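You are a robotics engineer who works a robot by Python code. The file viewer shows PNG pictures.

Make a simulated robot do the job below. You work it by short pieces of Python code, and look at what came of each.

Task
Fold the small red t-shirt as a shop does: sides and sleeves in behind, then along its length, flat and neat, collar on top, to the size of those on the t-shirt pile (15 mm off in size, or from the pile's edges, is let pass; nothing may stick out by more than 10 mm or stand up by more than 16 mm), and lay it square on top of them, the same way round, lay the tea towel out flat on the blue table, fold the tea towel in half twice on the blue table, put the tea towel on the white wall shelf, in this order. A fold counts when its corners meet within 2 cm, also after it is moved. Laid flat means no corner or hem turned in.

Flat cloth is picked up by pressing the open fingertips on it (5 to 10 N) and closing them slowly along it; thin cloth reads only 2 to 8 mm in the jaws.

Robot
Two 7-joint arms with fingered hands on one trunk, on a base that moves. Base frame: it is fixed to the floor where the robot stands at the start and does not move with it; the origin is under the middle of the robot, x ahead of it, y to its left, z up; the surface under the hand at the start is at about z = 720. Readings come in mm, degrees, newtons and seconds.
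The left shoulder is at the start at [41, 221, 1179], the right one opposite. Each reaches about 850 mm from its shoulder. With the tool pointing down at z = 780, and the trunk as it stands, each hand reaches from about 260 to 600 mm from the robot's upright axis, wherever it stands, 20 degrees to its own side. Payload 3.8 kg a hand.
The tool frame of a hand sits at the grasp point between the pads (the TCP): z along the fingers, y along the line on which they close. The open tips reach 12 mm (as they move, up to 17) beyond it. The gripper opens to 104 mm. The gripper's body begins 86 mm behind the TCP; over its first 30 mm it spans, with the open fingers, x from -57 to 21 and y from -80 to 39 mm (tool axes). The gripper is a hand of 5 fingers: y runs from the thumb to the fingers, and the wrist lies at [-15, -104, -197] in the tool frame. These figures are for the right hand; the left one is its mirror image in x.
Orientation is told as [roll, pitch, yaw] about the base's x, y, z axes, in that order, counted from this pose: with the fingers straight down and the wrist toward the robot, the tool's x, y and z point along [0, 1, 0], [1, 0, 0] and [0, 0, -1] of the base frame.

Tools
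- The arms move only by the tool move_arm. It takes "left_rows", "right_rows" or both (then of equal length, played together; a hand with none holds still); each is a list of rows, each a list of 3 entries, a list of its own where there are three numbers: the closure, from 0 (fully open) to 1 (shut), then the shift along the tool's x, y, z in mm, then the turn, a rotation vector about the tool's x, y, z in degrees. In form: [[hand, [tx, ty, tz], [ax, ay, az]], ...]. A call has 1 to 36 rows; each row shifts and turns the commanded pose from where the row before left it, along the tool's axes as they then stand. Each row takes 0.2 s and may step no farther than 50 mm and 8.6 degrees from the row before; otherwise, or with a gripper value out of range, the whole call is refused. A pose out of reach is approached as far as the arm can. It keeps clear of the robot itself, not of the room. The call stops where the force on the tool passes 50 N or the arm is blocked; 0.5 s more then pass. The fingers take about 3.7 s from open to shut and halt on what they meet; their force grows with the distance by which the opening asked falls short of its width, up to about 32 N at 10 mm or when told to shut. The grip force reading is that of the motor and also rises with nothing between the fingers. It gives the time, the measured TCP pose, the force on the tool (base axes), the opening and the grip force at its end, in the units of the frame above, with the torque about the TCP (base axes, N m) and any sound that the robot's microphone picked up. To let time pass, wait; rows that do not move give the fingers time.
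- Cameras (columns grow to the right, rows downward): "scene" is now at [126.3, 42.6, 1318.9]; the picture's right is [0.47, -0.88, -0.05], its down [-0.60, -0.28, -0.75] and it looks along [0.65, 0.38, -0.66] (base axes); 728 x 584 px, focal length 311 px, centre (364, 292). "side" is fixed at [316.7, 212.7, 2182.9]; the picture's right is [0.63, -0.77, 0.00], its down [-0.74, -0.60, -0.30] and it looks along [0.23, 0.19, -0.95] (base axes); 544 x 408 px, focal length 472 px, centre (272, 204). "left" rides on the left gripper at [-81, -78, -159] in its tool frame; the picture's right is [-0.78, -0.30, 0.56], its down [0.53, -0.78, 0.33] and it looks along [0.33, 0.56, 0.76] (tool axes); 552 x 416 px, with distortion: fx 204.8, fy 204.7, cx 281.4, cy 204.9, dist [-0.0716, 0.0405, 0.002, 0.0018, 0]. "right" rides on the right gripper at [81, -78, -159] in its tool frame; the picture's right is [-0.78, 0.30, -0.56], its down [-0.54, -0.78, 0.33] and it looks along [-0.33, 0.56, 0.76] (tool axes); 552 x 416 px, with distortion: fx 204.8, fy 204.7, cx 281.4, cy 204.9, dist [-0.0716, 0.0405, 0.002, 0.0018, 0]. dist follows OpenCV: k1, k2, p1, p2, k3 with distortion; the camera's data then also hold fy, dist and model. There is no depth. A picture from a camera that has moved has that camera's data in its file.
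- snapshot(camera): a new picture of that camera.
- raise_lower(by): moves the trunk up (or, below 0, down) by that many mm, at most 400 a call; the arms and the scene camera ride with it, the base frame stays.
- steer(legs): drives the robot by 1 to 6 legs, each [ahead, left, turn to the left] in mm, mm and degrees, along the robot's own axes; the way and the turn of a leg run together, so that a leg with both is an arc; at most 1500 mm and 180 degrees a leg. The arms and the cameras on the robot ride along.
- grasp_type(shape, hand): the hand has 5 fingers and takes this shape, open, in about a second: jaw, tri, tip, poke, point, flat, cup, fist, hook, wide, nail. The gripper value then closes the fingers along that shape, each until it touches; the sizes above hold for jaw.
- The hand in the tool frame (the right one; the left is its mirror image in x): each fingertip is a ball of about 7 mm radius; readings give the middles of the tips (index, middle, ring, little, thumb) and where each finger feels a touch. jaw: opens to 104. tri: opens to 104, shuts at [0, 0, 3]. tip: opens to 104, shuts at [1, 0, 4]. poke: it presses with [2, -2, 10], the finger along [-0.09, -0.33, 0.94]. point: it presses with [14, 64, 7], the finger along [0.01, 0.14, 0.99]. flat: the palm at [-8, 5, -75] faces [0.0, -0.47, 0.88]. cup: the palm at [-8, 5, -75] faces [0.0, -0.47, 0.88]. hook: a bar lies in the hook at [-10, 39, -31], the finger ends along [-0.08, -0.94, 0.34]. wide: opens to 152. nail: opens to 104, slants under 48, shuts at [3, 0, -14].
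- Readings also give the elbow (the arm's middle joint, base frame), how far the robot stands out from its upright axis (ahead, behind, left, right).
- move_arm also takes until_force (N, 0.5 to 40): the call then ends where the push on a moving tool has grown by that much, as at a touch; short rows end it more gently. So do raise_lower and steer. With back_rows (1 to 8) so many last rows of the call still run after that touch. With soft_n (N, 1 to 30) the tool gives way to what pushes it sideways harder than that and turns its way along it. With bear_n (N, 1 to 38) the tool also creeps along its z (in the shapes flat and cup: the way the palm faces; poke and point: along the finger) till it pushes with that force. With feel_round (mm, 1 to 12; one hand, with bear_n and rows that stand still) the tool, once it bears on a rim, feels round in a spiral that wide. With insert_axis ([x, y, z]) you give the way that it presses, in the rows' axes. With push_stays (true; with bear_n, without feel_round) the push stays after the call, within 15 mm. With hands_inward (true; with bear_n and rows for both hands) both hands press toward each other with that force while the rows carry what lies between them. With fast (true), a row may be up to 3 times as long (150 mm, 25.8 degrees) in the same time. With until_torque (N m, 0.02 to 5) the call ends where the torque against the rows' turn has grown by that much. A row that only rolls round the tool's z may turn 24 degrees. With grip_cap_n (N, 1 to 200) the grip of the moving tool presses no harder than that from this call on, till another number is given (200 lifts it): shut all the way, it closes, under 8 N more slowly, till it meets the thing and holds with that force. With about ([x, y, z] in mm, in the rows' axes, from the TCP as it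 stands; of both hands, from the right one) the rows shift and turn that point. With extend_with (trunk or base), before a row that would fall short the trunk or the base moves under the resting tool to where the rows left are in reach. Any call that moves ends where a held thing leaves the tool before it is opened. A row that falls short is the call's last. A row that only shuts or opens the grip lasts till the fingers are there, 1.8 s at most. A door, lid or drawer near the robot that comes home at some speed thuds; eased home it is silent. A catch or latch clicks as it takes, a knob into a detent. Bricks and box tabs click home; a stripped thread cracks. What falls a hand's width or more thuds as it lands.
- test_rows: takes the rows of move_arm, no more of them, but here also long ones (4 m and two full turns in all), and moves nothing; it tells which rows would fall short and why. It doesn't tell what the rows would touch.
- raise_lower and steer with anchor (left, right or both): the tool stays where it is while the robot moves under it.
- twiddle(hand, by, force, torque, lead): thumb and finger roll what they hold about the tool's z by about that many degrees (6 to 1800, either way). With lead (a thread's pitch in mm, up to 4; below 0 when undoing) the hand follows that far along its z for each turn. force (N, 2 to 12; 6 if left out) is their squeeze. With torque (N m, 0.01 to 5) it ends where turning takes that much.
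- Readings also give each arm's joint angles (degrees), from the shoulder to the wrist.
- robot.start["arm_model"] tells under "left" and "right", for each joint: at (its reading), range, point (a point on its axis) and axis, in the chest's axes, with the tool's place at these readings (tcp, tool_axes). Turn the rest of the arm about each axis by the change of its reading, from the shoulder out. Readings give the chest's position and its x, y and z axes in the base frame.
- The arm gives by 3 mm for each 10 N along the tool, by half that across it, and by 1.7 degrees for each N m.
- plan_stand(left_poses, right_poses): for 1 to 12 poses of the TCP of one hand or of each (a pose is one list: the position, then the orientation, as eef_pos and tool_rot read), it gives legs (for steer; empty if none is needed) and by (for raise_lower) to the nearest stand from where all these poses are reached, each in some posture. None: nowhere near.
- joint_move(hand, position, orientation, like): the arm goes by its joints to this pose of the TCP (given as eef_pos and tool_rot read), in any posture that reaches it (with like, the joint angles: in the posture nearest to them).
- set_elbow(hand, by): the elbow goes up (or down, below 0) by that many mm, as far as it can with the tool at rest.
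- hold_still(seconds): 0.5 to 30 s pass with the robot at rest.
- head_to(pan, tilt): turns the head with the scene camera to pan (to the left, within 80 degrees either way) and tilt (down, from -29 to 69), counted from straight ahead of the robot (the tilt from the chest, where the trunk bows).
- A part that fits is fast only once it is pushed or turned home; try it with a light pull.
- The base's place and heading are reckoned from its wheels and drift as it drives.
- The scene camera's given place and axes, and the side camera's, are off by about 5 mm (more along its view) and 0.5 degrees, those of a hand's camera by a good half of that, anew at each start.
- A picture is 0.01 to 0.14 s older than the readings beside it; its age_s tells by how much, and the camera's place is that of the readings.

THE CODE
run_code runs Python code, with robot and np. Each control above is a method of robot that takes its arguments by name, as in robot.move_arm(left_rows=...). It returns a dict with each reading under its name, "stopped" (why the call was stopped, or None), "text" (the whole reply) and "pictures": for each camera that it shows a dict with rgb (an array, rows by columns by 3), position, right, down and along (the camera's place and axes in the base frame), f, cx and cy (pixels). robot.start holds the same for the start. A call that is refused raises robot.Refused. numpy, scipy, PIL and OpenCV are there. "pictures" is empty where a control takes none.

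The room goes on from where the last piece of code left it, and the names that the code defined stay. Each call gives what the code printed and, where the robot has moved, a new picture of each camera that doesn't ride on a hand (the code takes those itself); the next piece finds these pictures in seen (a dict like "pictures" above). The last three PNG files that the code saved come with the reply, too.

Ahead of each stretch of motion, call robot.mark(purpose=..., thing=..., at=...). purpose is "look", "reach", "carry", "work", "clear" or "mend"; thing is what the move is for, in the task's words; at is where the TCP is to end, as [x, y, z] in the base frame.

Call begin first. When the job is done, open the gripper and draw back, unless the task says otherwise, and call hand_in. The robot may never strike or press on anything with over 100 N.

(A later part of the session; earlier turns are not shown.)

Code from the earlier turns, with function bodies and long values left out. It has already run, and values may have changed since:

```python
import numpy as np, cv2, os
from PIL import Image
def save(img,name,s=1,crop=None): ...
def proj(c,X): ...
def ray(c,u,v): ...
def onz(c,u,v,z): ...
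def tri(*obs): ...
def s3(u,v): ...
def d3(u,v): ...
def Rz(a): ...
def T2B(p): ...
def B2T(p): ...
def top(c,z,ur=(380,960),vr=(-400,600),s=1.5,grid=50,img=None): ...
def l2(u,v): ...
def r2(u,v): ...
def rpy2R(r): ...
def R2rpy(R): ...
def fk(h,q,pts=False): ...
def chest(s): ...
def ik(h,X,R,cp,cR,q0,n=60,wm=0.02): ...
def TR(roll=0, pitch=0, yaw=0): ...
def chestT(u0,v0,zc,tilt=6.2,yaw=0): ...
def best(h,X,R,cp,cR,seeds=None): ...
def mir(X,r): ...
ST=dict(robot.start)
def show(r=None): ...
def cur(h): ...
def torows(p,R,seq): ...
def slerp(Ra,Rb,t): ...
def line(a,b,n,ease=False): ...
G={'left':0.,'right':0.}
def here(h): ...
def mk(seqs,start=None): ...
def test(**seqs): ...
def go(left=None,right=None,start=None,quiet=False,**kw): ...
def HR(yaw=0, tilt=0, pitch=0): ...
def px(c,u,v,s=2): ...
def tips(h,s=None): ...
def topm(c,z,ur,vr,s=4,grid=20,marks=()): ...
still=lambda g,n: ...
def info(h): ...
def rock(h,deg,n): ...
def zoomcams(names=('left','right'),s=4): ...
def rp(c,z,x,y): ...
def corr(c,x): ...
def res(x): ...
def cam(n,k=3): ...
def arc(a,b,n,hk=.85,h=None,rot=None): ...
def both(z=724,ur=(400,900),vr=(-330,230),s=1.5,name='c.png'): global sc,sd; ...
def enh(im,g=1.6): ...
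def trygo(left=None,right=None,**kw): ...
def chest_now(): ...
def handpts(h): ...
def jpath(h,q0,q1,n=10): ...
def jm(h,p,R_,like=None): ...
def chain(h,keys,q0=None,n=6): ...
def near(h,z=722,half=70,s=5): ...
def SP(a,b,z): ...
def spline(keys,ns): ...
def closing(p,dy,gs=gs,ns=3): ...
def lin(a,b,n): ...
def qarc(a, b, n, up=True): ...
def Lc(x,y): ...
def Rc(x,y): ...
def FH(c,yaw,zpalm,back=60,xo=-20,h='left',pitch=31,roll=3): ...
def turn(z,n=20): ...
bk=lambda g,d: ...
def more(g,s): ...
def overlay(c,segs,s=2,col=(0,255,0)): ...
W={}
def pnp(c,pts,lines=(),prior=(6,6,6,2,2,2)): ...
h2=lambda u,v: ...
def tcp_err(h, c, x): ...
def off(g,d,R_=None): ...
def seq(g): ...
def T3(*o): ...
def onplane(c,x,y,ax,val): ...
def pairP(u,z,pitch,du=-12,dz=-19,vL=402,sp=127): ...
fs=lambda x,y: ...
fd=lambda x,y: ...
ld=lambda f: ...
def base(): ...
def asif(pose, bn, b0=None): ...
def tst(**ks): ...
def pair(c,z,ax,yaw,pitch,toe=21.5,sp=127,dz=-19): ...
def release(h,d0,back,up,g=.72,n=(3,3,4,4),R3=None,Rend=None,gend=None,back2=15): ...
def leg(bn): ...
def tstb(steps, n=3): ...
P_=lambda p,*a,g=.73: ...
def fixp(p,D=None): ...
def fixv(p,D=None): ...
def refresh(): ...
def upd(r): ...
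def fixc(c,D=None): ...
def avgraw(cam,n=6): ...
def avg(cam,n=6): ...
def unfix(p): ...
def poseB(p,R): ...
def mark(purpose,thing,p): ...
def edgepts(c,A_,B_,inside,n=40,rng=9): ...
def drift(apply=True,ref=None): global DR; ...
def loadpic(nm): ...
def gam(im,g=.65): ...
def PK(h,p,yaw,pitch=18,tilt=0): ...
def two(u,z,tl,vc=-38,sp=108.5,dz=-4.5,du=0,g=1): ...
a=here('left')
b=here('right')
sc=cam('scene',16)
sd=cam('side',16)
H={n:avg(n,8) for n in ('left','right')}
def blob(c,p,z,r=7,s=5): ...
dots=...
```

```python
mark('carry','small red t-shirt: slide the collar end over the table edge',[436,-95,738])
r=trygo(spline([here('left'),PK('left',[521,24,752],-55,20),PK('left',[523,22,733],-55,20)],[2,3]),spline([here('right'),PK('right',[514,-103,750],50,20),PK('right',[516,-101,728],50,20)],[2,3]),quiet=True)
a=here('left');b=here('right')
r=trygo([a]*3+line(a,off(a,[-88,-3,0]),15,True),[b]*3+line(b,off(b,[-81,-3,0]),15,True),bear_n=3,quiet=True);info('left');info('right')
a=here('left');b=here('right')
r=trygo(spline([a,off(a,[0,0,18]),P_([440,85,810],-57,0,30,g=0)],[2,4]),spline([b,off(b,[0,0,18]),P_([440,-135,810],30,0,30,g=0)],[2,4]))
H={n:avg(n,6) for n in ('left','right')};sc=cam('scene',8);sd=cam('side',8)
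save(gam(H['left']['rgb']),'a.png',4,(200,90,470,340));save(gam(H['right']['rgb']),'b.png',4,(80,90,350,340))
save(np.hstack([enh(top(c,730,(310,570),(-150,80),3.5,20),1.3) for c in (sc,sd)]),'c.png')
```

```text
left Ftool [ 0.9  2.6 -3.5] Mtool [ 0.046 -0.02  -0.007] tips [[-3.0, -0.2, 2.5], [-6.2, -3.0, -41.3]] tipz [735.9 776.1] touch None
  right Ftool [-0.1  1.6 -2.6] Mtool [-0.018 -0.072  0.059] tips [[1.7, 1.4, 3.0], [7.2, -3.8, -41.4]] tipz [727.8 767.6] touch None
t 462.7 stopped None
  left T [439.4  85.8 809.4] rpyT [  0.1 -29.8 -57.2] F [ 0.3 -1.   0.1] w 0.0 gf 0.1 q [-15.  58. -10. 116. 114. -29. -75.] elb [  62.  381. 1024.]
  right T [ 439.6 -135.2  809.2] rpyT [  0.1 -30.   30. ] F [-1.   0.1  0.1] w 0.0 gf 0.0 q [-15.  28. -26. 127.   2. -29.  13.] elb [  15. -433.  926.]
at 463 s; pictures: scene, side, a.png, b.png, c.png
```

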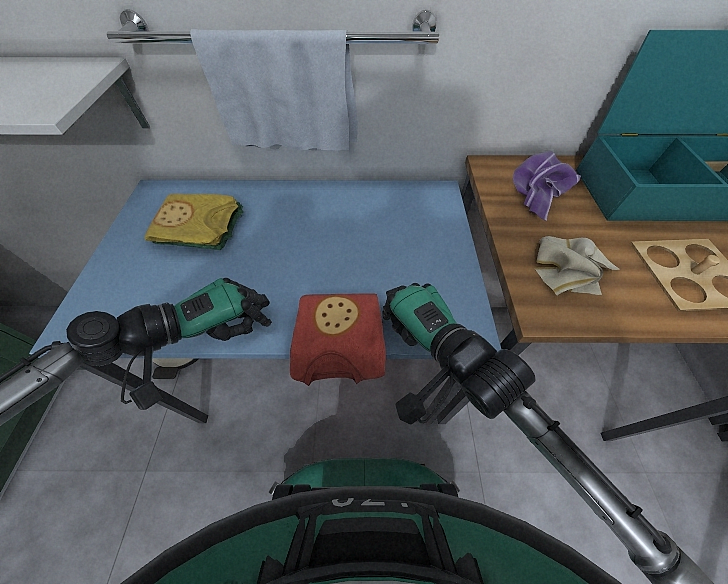

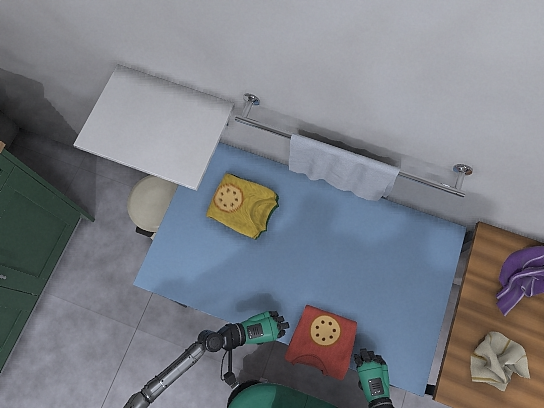

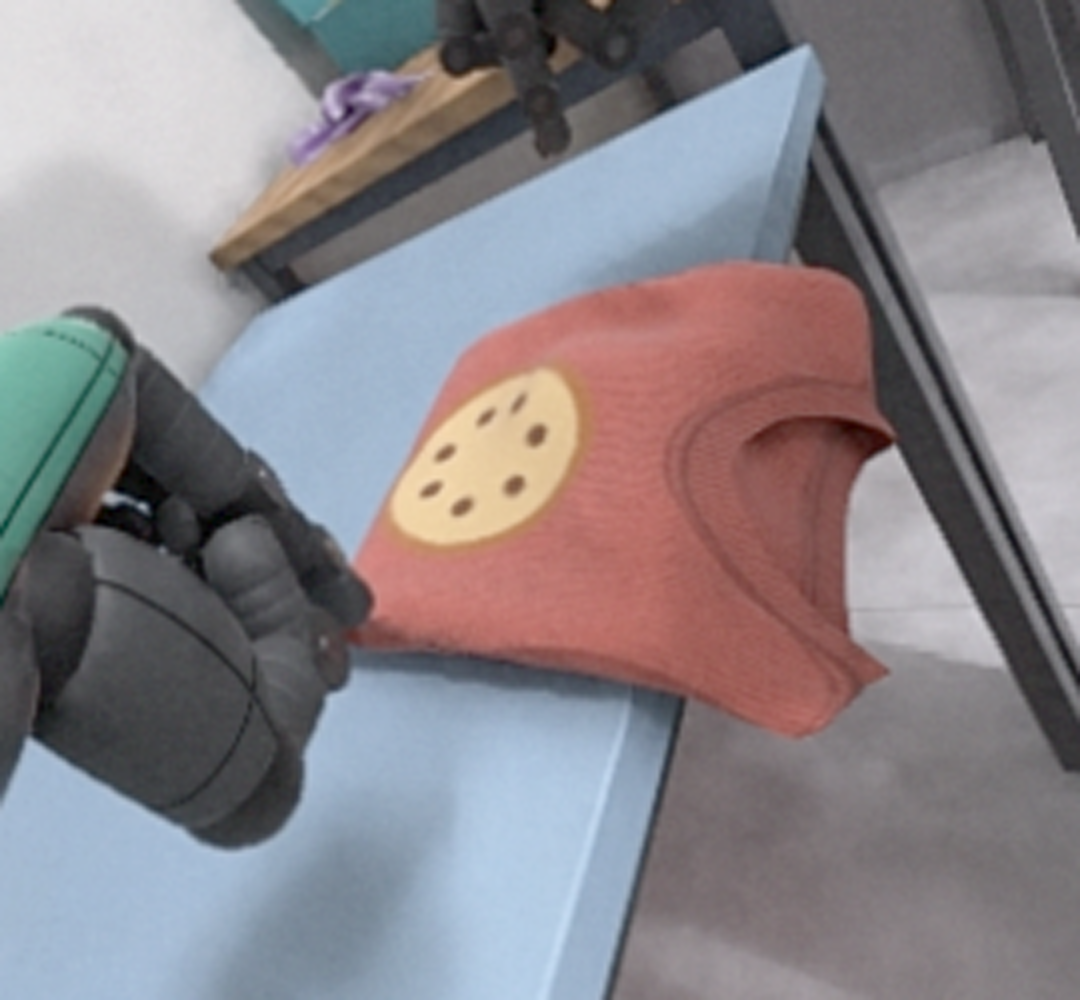

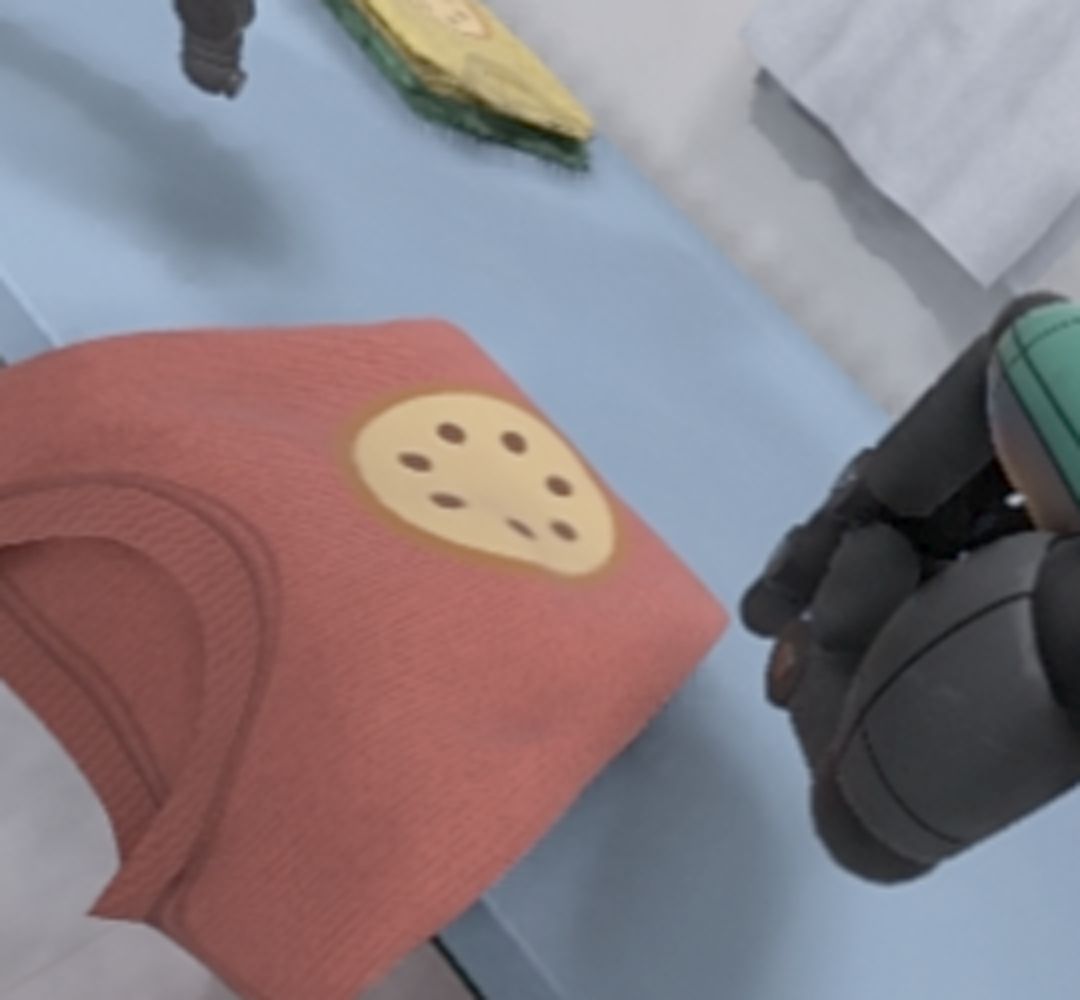

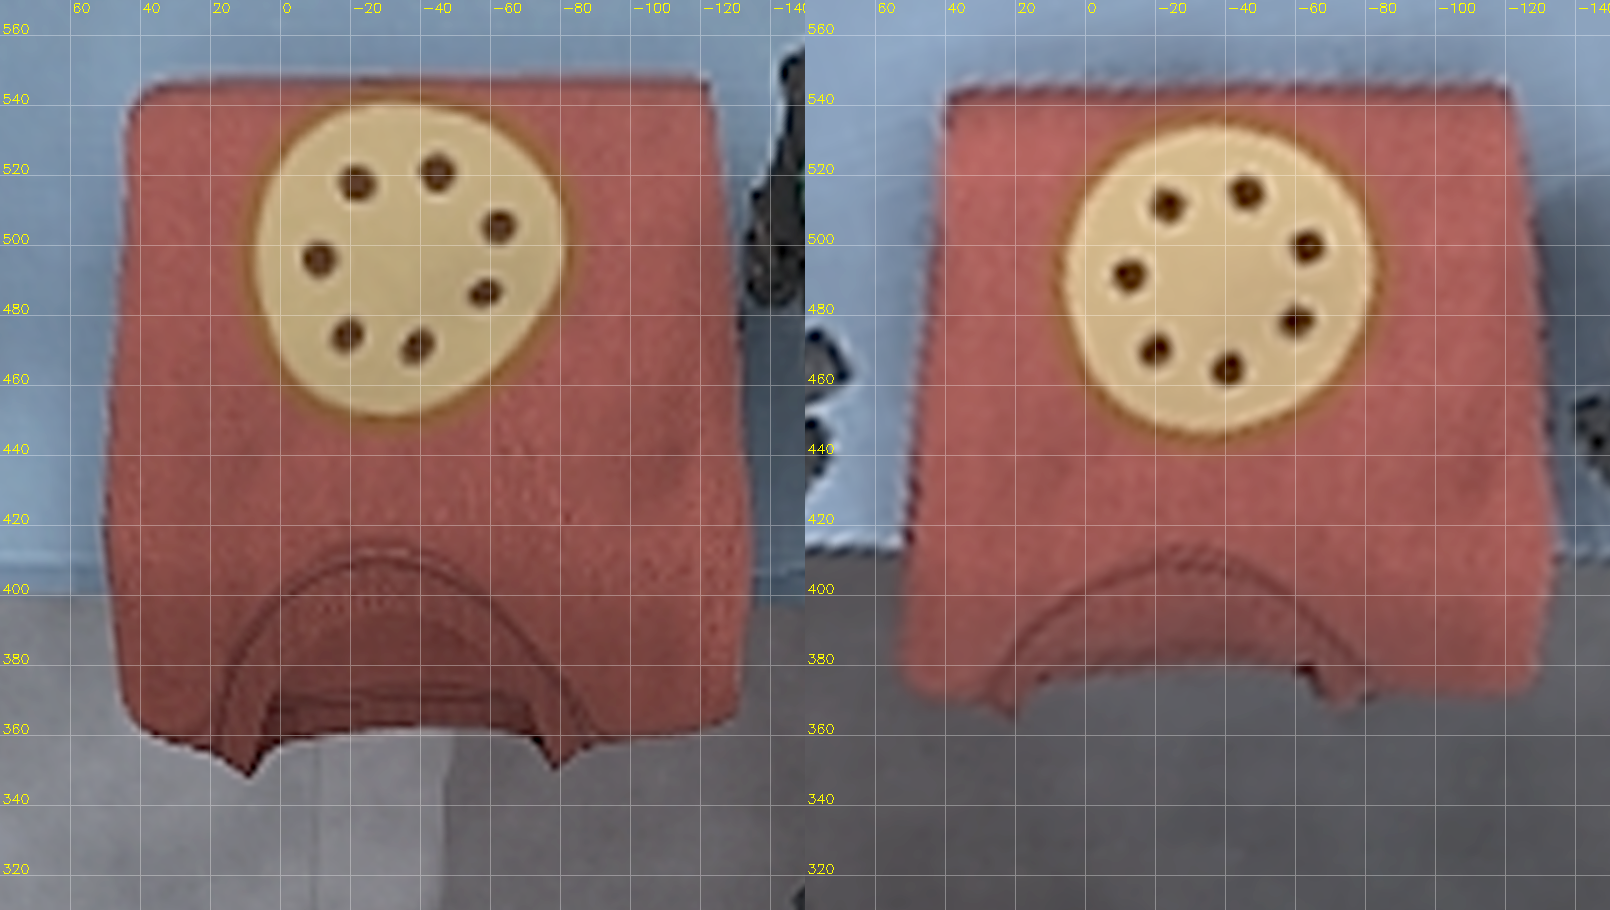

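```python
for n,p,q_ in [('neckL',(348,9),(365,20)),('neckR',(350,-79),(367,-74)),('shL',(362,41),(372,51)),('shR',(365,-130),(373,-128))]:
    X,e=tri((sc,*proj(sc,T2B([*p,730]))),(sd,*proj(sd,T2B([*q_,730]))));print(n,B2T(X).round(1),e)
print(base())
gL=P_([391,24,726],-58,0,68,g=0);gR=P_([391,-102,720],-15,0,68,g=0)
def rot_about(p,c,deg,d=(0,0,0)):
    Q=Rz(np.radians(deg));c=np.r_[c[:2],0];return (Q@(p[0]-c)+c+np.array(d,float),Q@p[1],p[2])
for st in [(-40,-60,0),(-70,-40,0),(-50,20,0),(-40,40,-10),(-80,20,0),(-20,80,-15)]:
    b0=base();cp,cR=chest_now()
    # hands ride along with the base, so the test starts from the present posture
    steps=[(st,off(gL,[-10,70,30]),off(gR,[-10,-70,30])),(st,off(gL,[0,45,-10]),off(gR,[0,-45,-10])),(st,gL,gR),(st,off(gL,[100,0,120]),off(gR,[100,0,120])),(st,off(gL,[150,0,230]),off(gR,[150,0,230]))]
    print(st,tstb(steps,5)[:420])
```

```text
neckL [364.5  17.7 677.9] [0.5, 0.5]
neckR [366.5 -79.  679. ] [1.0, 1.0]
shL [372.5  49.3 697. ] [0.9, 0.9]
shR [ 373.1 -131.6  706.5] [0.0, 0.0]
[ 42.0668671  -86.92432786  -0.63523103]
(-40, -60, 0) right hand would fall short: row 4, 5, 6, 7, 8, 9, 10, 11, 12, 13, 14, 15, 16, 17 (row 4: the arm would meet the robot's body; short by 5.0 mm and 3.0 degrees; another posture of the arm reaches the last pose; with extend_with the robot looks for a place from which the rows are in reach)
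(-70, -40, 0) every row is in reach
(-50, 20, 0) every row is in reach
(-40, 40, -10) every row is in reach
(-80, 20, 0) every row is in reach
(-20, 80, -15) every row is in reach
at 463 s; pictures: scene, side
```

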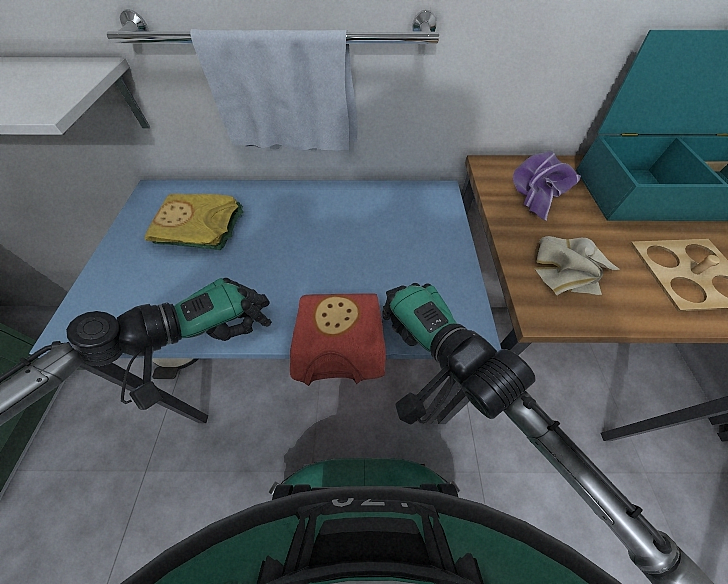

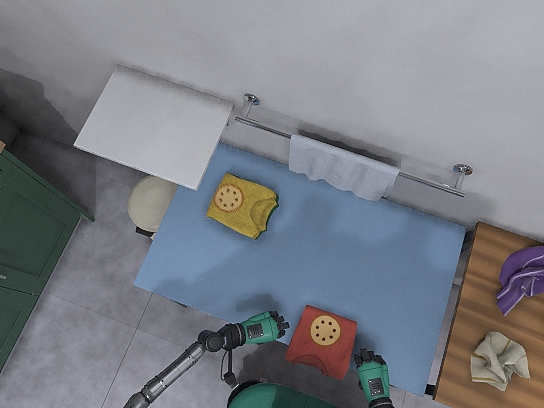

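```python
mark('reach','small red t-shirt: collar end of the pack',[391,-100,726])
r=upd(robot.steer(legs=[leg((-52,5,0))]))
for h in ('left','right'):
    upd(robot.grasp_type(shape='tri',hand=h));G[h]=0.
drift();show();print(base());print(np.array(ST['left_fingertips']));print(np.array(ST['right_fingertips']))
a=here('left');b=here('right')
pL=P_([362,82,716],-58,0,68,g=.06);pR=P_([335,-88,708],-15,0,68,g=.06)
sL=spline([a,P_([345,125,765],-58,0,55,g=.06),pL],[7,5]);sR=spline([b,P_([322,-76,770],0,0,55,g=.06),pR],[7,5])
print(robot.test_rows(**mk(dict(left=sL+line(pL,P_([405,10,714],-58,0,68),4),right=sR+line(pR,P_([412,-106,706],-15,0,68),4))))['text'][:900])
```

```text
drift [-9.65 -5.17 -0.48] n 120 mad 2.73
t 466.5 stopped None
  left T [338.3 182.8 808.6] rpyT [  0.1 -29.8 -56.3] F [ 0.5 -0.9  0.1] w 103.7 gf 0.0 q [-15.  58. -10. 115. 114. -29. -76.] elb [ -45.  472. 1023.]
  right T [342.5 -37.7 808.4] rpyT [  0.  -30.   30.9] F [-0.9  0.4  0.7] w 97.9 gf 0.0 q [-15.  28. -26. 127.   2. -29.  13.] elb [ -78. -342.  926.]
[-52.16153988   6.27497344   0.5213492 ]
[[ -9.3  59.3   2.7]
 [  9.2  59.1   3.5]
 [ 25.2  -7.1 -56.6]
 [ 37.1  -8.3 -60.9]
 [ -0.1 -59.    2.4]]
[[  7.7  55.8   3.7]
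 [ -8.8  53.7   5. ]
 [-25.2  -6.4 -54.8]
 [-36.2  -8.5 -61.8]
 [  1.8 -56.7   2. ]]
right hand would fall short: row 7, 8, 9, 10, 11, 12 (row 7: the arm would meet the robot's body; short by 3.0 mm and 2.0 degrees; another posture of the arm reaches the last pose; with extend_with the robot looks for a place from which the rows are in reach)
left fingertips at the last pose, as now bent (base frame): [[402.0, 129.0, 768.0], [414.0, 142.0, 768.0], [361.0, 205.0, 729.0], [364.0, 217.0, 729.0], [372.0, 164.0, 659.0]]
right fingertips at the last pose, as now bent (base frame): [[458.0, 54.0, 757.0], [460.0, 37.0, 758.0], [383.0, 15.0, 720.0], [377.0, 3.0, 722.0], [414.0, 42.0, 652.0]]
at 467 s; pictures: scene, side
```

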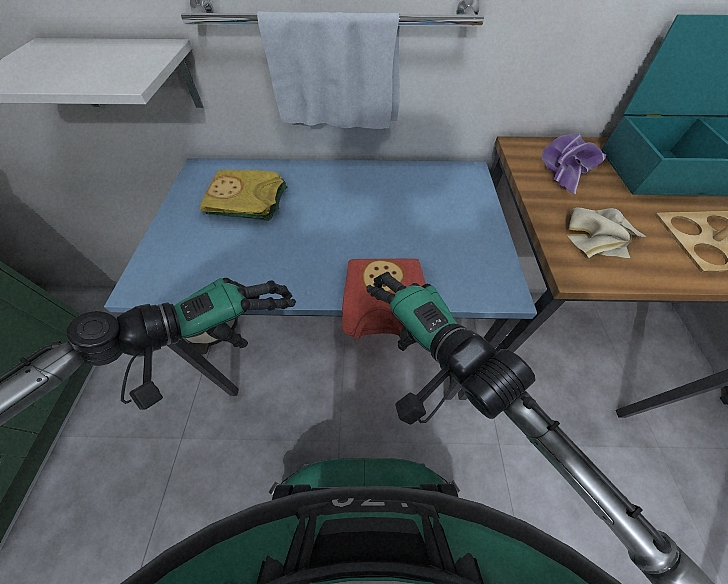

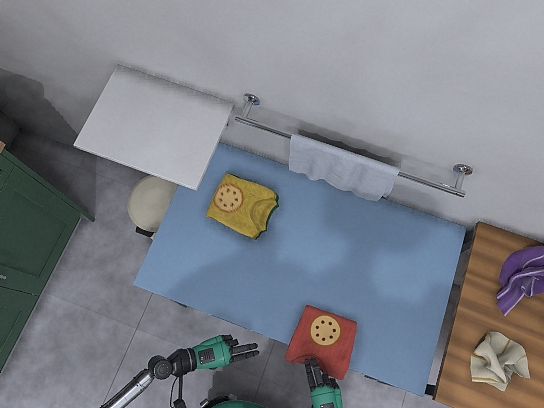

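```python
pL=P_([385,78,724],-58,0,68,g=.25);pR=P_([398,-172,706],-15,0,68,g=.06)
sL=spline([a,P_([360,125,765],-58,0,55,g=.2),pL],[7,5]);sR=spline([b,P_([372,-145,780],2,0,54,g=.06),pR],[7,5])
t=robot.test_rows(**mk(dict(left=sL+line(pL,P_([402,16,724],-58,0,68),4),right=sR+line(pR,P_([412,-106,706],-15,0,68),4))))['text'];print(t[:300])
if t.startswith('every'):
    r=go(sL,sR)
    H={n:avg(n,6) for n in ('left','right')};sc=cam('scene',8);sd=cam('side',8)
    save(gam(H['left']['rgb']),'a.png',2.2);save(gam(H['right']['rgb']),'b.png',2.2)
    save(np.hstack([cv2.resize(gam(sc['rgb'])[240:390,290:490],None,fx=4,fy=4,interpolation=cv2.INTER_CUBIC),cv2.resize(gam(sd['rgb'])[258:408,230:430],None,fx=4,fy=4,interpolation=cv2.INTER_CUBIC)]),'c.png')
```

```text
every row is in reach
left fingertips at the last pose, as now bent (base frame): [[397.0, 133.0, 778.0], [409.0, 147.0, 778.0], [356.0, 209.0, 739.0], [359.0, 222.0, 739.0], [367.0, 168.0, 669.0]]
right fingertips at the last pose, as now bent (base frame): [[458.0, 54.0, 757.0], [460.0, 37.0, 758.
t 471.7 stopped None
  left T [385.6  78.2 724.6] rpyT [ -0.5 -68.1 -57.4] F [ 1.  -1.8  1.1] w 76.4 gf 0.0 q [   5.   11.   -9.   61.  134.  -70. -131.] elb [ 12. 277. 894.]
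  right T [ 398.8 -172.1  706.1] rpyT [  0.2 -68.  -15.1] F [-0.7  0.1  0. ] w 97.1 gf 0.1 q [  2.  19. -46.  71.  69.  74. -45.] elb [ -11. -289.  898.]
at 472 s; pictures: scene, side, a.png, b.png, c.png
```

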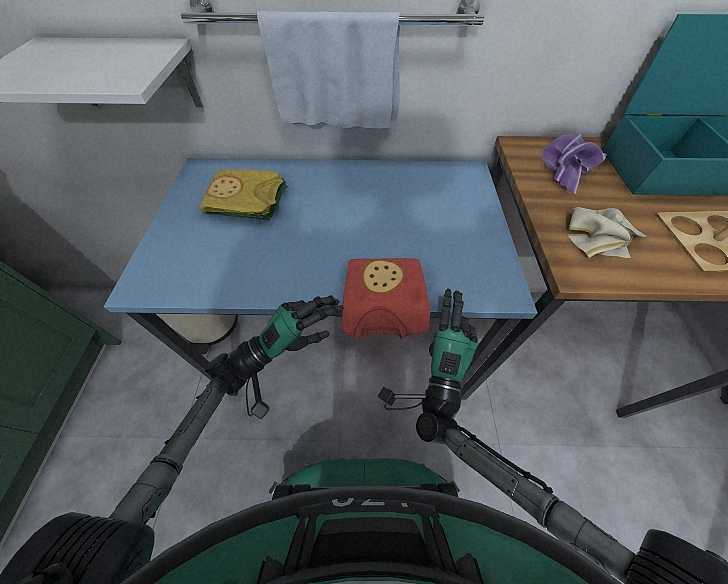

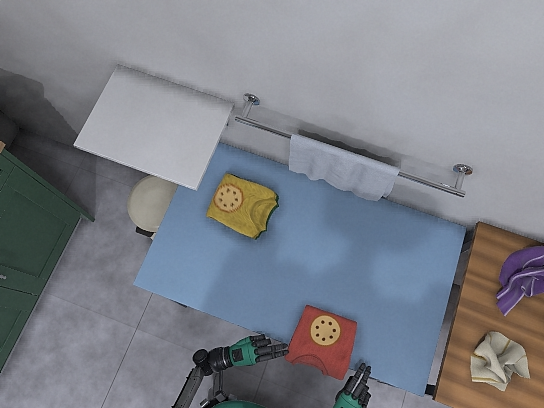

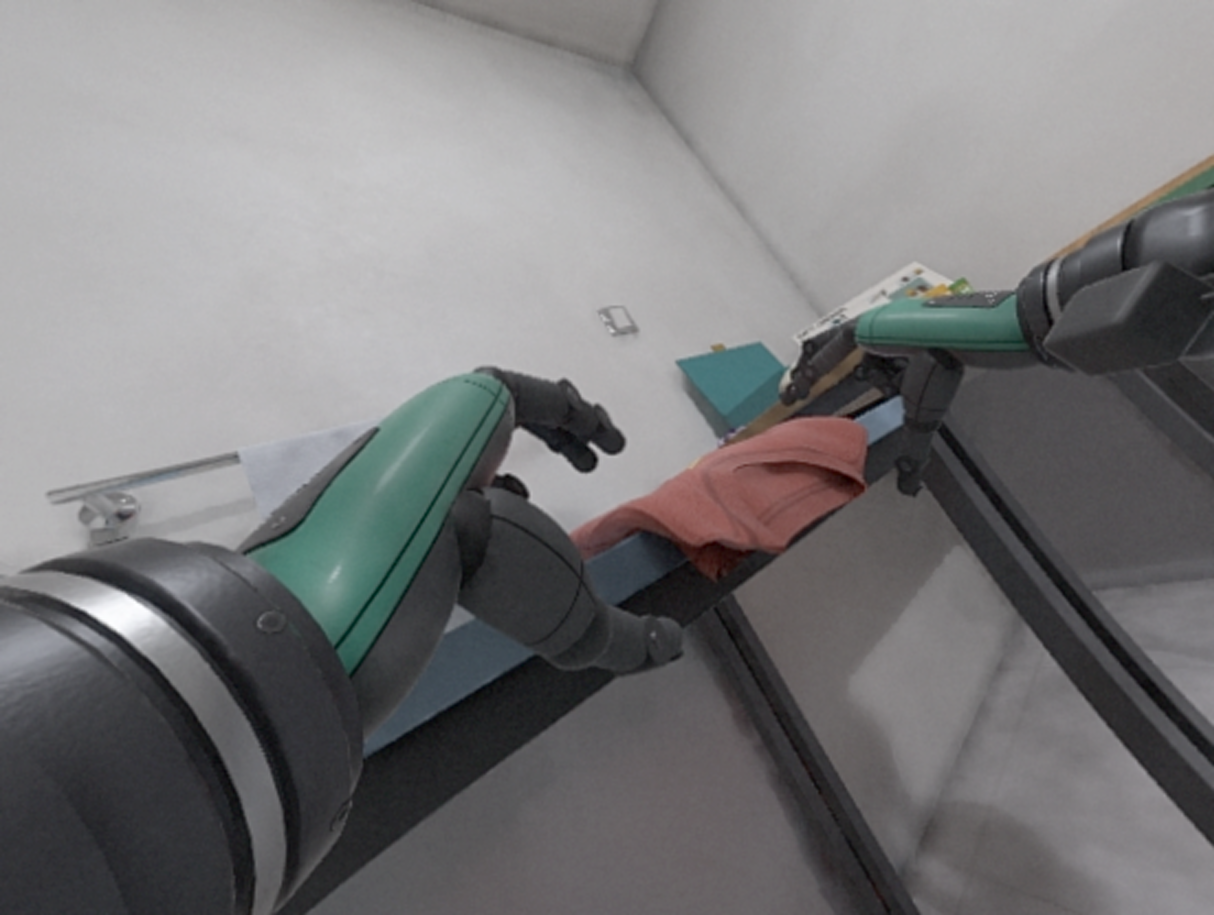

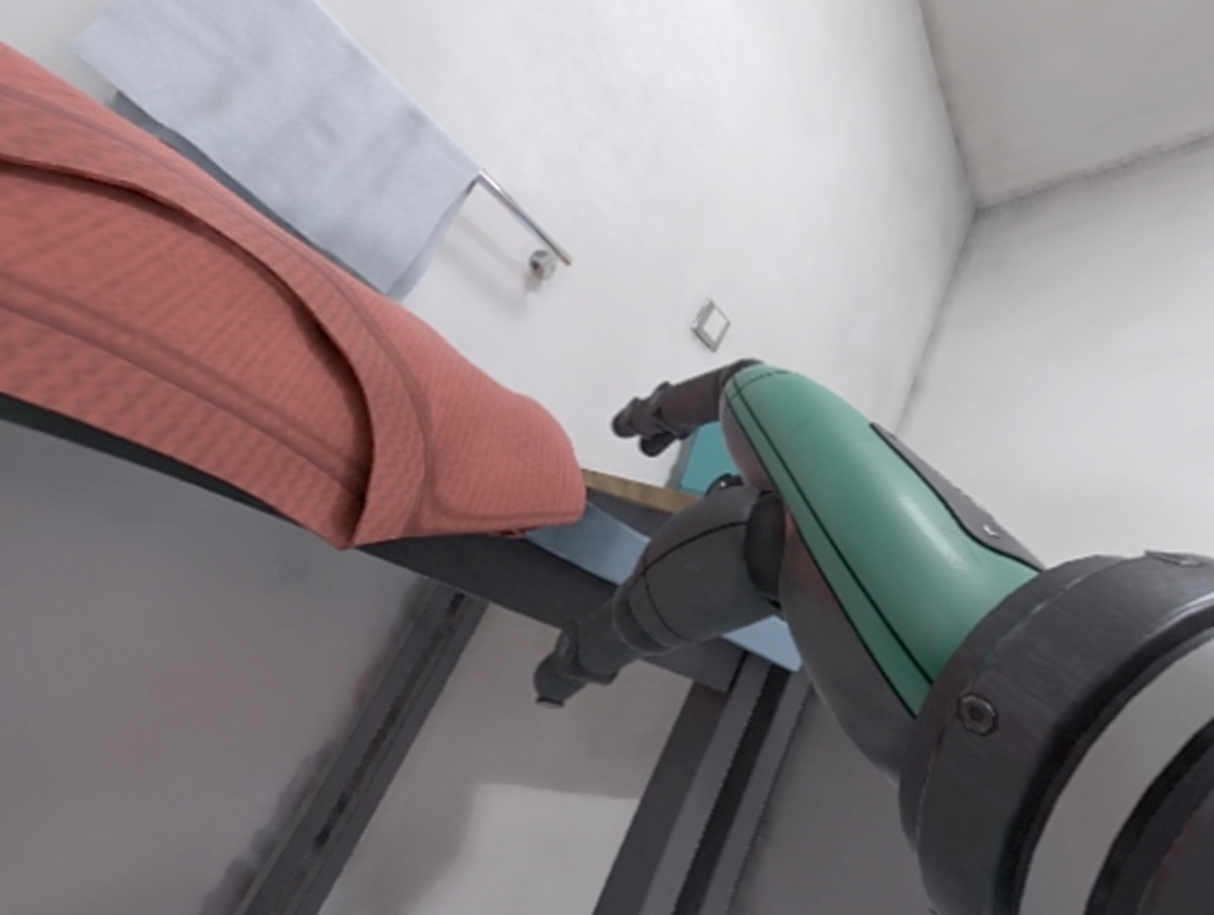

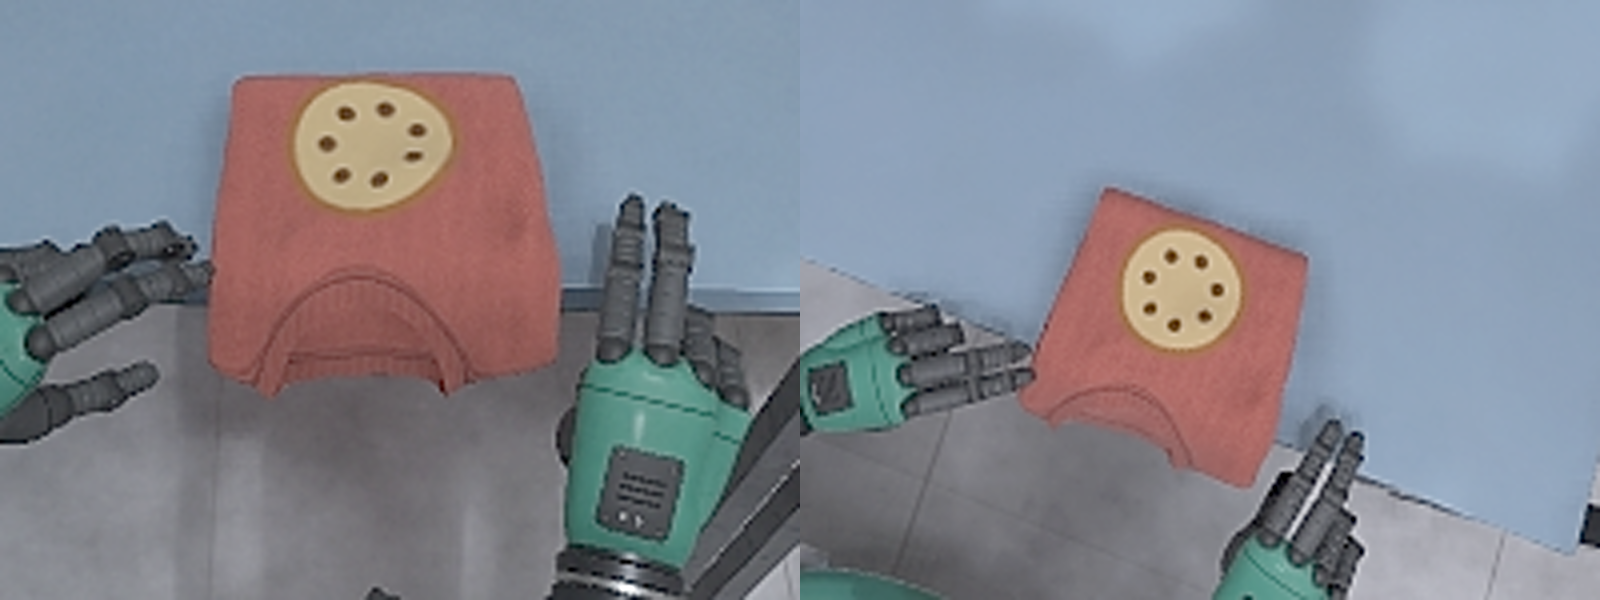

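```python
print({k:np.round(v) for k,v in W.items()})
segs=[(W['NL'],W['NR']),(W['NL']+[0,0,-25],W['NR']+[0,0,-25])]
def marks(c,pts,s,im):
    for p,col in pts:
        q_=proj(c,T2B(p));cv2.circle(im,(int((q_[0]+.5)*s),int((q_[1]+.5)*s)),6,col,2)
    return im
pts=[([364.5,17.7,678],(255,255,0)),([366.5,-79,679],(255,255,0)),([372.5,49.3,697],(0,255,255)),([373,-131.6,706.5],(0,255,255))]
for h,f,cr in (('left','a.png',(200,130,460,330)),('right','b.png',(90,130,380,340))):
    c=dict(H[h]);c['rgb']=gam(c['rgb']);im=marks(c,pts,5,overlay(c,[(np.array([412.,120,720]),np.array([410.5,-260,720])),(np.array([412.,120,695]),np.array([410.5,-260,695]))],5))
    Image.fromarray(im[cr[1]*5:cr[3]*5,cr[0]*5:cr[2]*5]).save(f)
print(tips('left').round(),tips('right').round())
def sp_(x,y): return (sc,(x+.5)/4-.5+290,(y+.5)/4-.5+240)
def sd_(x,y): return (sd,(x-800+.5)/4-.5+230,(y+.5)/4-.5+258)
for n,p,q_ in [('R idx',(632,207),(1333,430)),('R mid',(668,212),(1356,441)),('L idx',(203,270),(1028,377)),('L mid',(186,246),(1020,352))]:
    X,e=tri(sp_(*p),sd_(*q_));print(n,B2T(X).round(1),e)
```

```text
{'railL': array([ 898.,  378., 1079.]), 'railR': array([ 894., -239., 1076.]), 'shelfNR': array([ 698.,  417., 1018.]), 'shelfFR': array([ 971.,  413., 1018.]), 'NL': array([426., 565., 720.]), 'NR': array([ 410., -362.,  720.]), 'FL': array([963., 549., 720.]), 'FR': array([ 952., -374.,  720.])}
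[[389.  56. 766.]
 [404.  66. 766.]
 [378. 137. 738.]
 [384. 149. 741.]
 [378.  90. 680.]] [[ 424. -170.  757.]
 [ 421. -188.  757.]
 [ 341. -183.  721.]
 [ 331. -191.  722.]
 [ 379. -167.  652.]]
R idx [ 430.6 -167.3  766.2] [0.4, 0.4]
R mid [ 428.9 -185.6  764.3] [0.7, 0.7]
L idx [392.5  50.6 765.7] [0.3, 0.3]
L mid [407.1  60.8 764.3] [1.2, 1.2]
at 472 s; pictures: a.png, b.png
```

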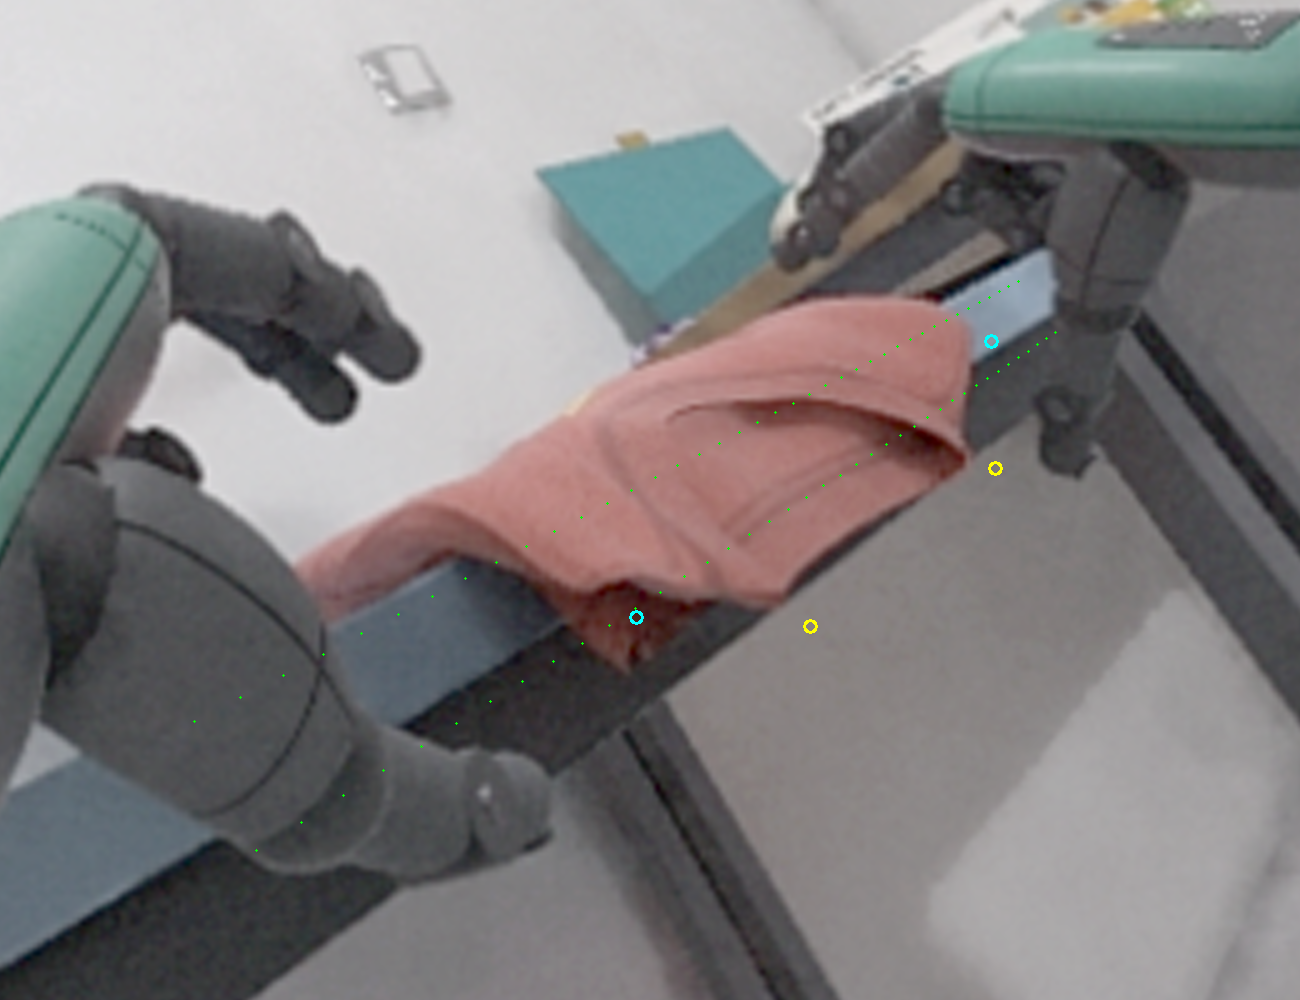

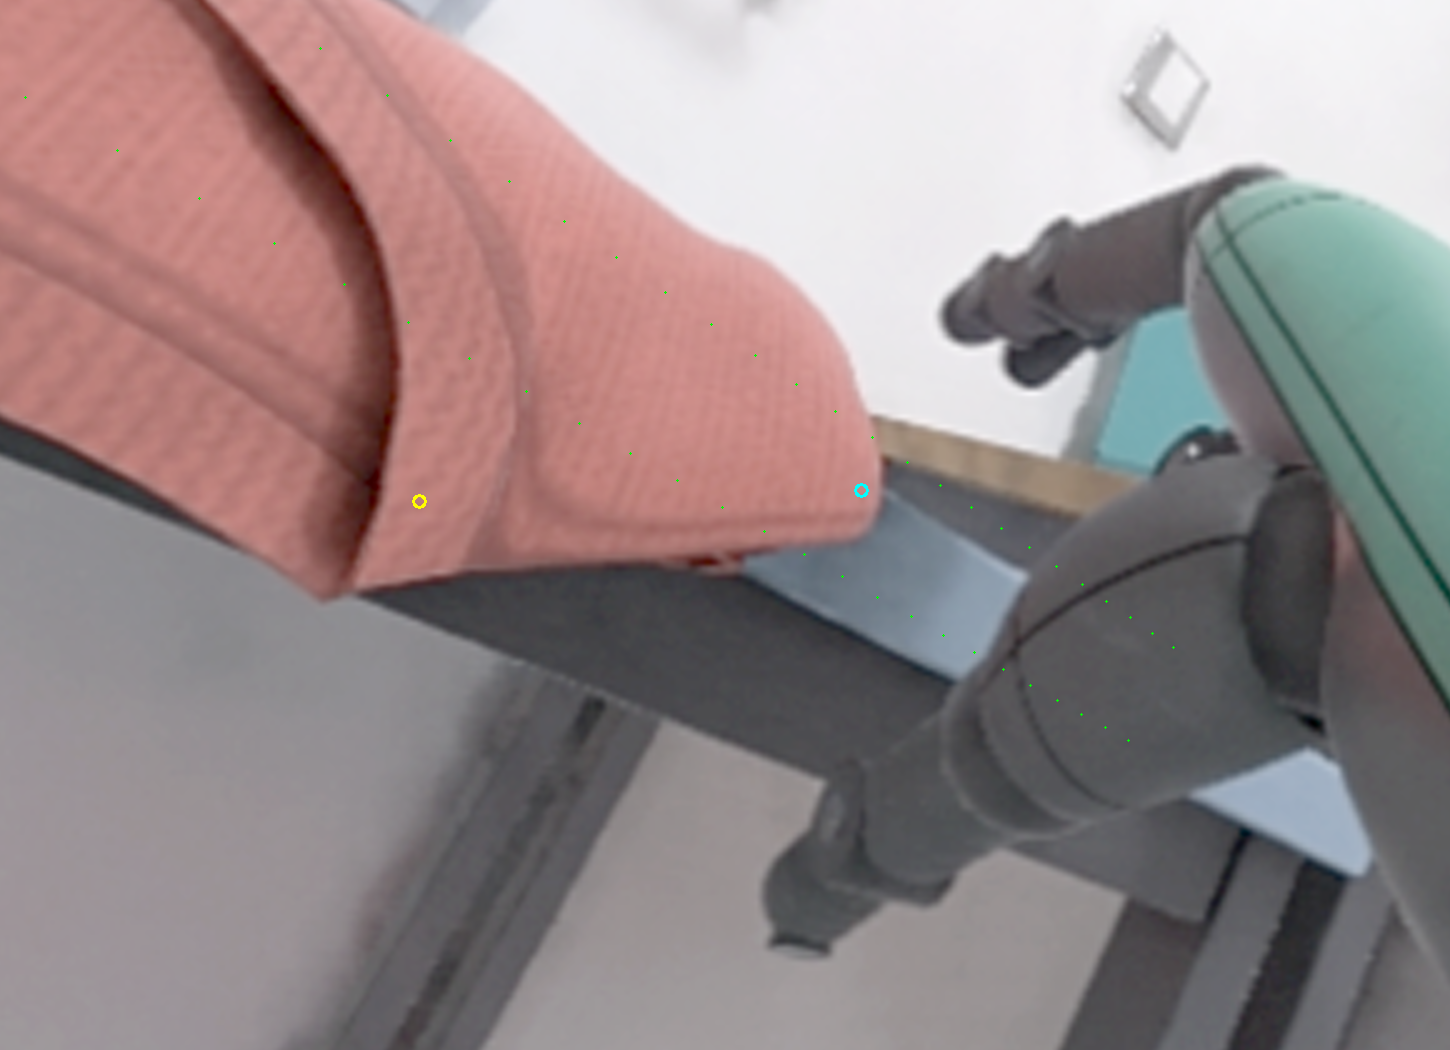

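```python
def onv(c,x,y,v):
    o=B2T(c['position']);d=B2T(ray(c,x,y));return o+d*(v-o[1])/d[1]
L=lambda x,y:((x+.5)/5-.5+200,(y+.5)/5-.5+130);Rr=lambda x,y:((x+.5)/5-.5+90,(y+.5)/5-.5+130)
for n,p in [('hem corner',(628,668)),('hem mid',(560,615)),('edge',(470,553)),('shoulder',(640,577)),('sh2',(585,592))]:
    print(n,[onv(H['left'],*L(*p),v).round() for v in (40,50)])
for n,p in [('hem corner',(720,568)),('shoulder',(870,530))]:
    print(n,[onv(H['right'],*Rr(*p),v).round() for v in (-115,-125,-135)])
print(B2T(H['left']['position']),B2T(H['right']['position']))
```

```text
hem corner [array([[-4.21290e+04,  4.14510e+04,  9.44215e+05],
       [ 7.90000e+01,  4.00000e+01,  5.68000e+02]]), array([[-3.91890e+04,  3.85860e+04,  8.78728e+05],
       [ 8.90000e+01,  5.00000e+01,  5.78000e+02]])]
hem mid [array([[-4.086600e+04,  4.278500e+04,  2.759291e+06],
       [ 7.900000e+01,  4.000000e+01,  5.680000e+02]]), array([[-3.801400e+04,  3.982800e+04,  2.567824e+06],
       [ 8.900000e+01,  5.000000e+01,  5.780000e+02]])]
edge [array([[-3.949800e+04,  4.545900e+04, -1.874251e+06],
       [ 7.900000e+01,  4.000000e+01,  5.680000e+02]]), array([[-3.674100e+04,  4.231600e+04, -1.744113e+06],
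       [ 8.900000e+01,  5.000000e+01,  5.780000e+02]])]
shoulder [array([[-4.395000e+04,  3.889100e+04,  2.384888e+06],
       [ 7.900000e+01,  4.000000e+01,  5.680000e+02]]), array([[-4.088400e+04,  3.620500e+04,  2.219407e+06],
       [ 8.900000e+01,  5.000000e+01,  5.780000e+02]])]
sh2 [array([[-4.192900e+04,  4.118200e+04,  3.403913e+06],
       [ 7.900000e+01,  4.000000e+01,  5.680000e+02]]), array([[-3.900300e+04,  3.833600e+04,  3.167704e+06],
       [ 8.900000e+01,  5.000000e+01,  5.780000e+02]])]
hem corner [array([[-1.843700e+04, -6.739000e+03,  1.114346e+06],
       [ 1.830000e+02, -1.150000e+02,  6.280000e+02]]), array([[-2.128700e+04, -7.759000e+03,  1.284213e+06],
       [ 1.730000e+02, -1.250000e+02,  6.180000e+02]]), array([[-2.41380e+04, -8.77900e+03,  1.45408e+06],
       [ 1.63000e+02, -1.35000e+02,  6.08000e+02]])]
shoulder [array([[-1.97310e+04, -5.70400e+03, -7.60473e+05],
       [ 1.83000e+02, -1.15000e+02,  6.28000e+02]]), array([[-2.27790e+04, -6.56600e+03, -8.76575e+05],
       [ 1.73000e+02, -1.25000e+02,  6.18000e+02]]), array([[-2.58270e+04, -7.42900e+03, -9.92677e+05],
       [ 1.63000e+02, -1.35000e+02,  6.08000e+02]])]
[222.93259147 184.07561714 711.7       ] [249.05502459 -49.43966821 693.3       ]
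at 472 s; pictures: none, as the robot has not moved
```

```python
def onv(c,x,y,v):
    o,d=ray(c,x,y);o=B2T(o);d=B2T(d);return o+d*(v-o[1])/d[1]
def onu(c,x,y,u):
    o,d=ray(c,x,y);o=B2T(o);d=B2T(d);return o+d*(u-o[0])/d[0]
for n,p in [('hem corner',(628,668)),('hem mid',(560,615)),('edge',(470,553)),('shoulder',(640,577)),('sh2',(585,592))]:
    print(n,[onv(H['left'],*L(*p),v).round() for v in (35,42,50)])
for n,p in [('hem corner',(720,568)),('shoulder',(870,530))]:
    print(n,[onv(H['right'],*Rr(*p),v).round() for v in (-115,-125,-135)])
```

```text
hem corner [array([399.,  35., 686.]), array([391.,  42., 688.]), array([381.,  50., 689.])]
hem mid [array([410.,  35., 703.]), array([401.,  42., 703.]), array([391.,  50., 704.])]
edge [array([429.,  35., 726.]), array([419.,  42., 725.]), array([408.,  50., 724.])]
shoulder [array([381.,  35., 702.]), array([374.,  42., 703.]), array([365.,  50., 703.])]
sh2 [array([399.,  35., 705.]), array([390.,  42., 705.]), array([381.,  50., 705.])]
hem corner [array([ 367., -115.,  688.]), array([ 385., -125.,  687.]), array([ 403., -135.,  686.])]
shoulder [array([ 343., -115.,  700.]), array([ 357., -125.,  701.]), array([ 371., -135.,  702.])]
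at 472 s; pictures: none, as the robot has not moved
```

```python
def bythumb(p,R_,g,w=None):
    w=104*(1-g) if w is None else w
    return (np.array(p,float)-R_@np.array([0,-(7+w/2),2.4]),R_,g)
RL=HR(-58,0,68);RR=HR(-15,0,68)
kL=bythumb([398,24,671],RL,.1);kR=bythumb([391,-102,657],RR,.06)
a=here('left');b=here('right')
sL=spline([a,bythumb([392,62,670],RL,.1),kL],[4,4]);sR=spline([b,bythumb([389,-140,654],RR,.06),kR],[4,4])
r=trygo(sL,sR,until_force=6)
H={n:avg(n,6) for n in ('left','right')};sc=cam('scene',8);sd=cam('side',8)
save(gam(H['left']['rgb']),'a.png',5,(200,130,460,330));save(gam(H['right']['rgb']),'b.png',5,(90,130,380,340))
save(np.hstack([cv2.resize(gam(sc['rgb'])[240:390,290:490],None,fx=4,fy=4,interpolation=cv2.INTER_CUBIC),cv2.resize(gam(sd['rgb'])[258:408,230:430],None,fx=4,fy=4,interpolation=cv2.INTER_CUBIC)]),'c.png');info('left');info('right')
```

```text
t 476.0 stopped None
  left T [406.5   8.4 720.9] rpyT [  0.5 -67.9 -58.7] F [ 0.7 -2.2  1.2] w 91.3 gf 0.0 q [  11.    4.  -13.   55.  133.  -66. -135.] elb [ 40. 243. 894.]
  right T [ 409.2 -107.3  709.5] rpyT [  0.1 -68.  -15.1] F [-0.8  0.8 -0.1] w 97.1 gf 0.0 q [ 10.  14. -59.  65.  78.  80. -51.] elb [  28. -261.  895.]
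  left Ftool [-0.5  1.9  1.6] Mtool [ 0.116  0.049 -0.037] tips [[-8.5, 53.5, 4.5], [-0.2, -54.8, 2.2]] tipz [768.7 669.3] touch None
  right Ftool [ 0.6 -0.5 -0.9] Mtool [-0.    -0.111  0.045] tips [[8.7, 55.6, 2.8], [-0.4, -57.7, 1.7]] tipz [760.  655.4] touch None
at 476 s; pictures: scene, side, a.png, b.png, c.png
```

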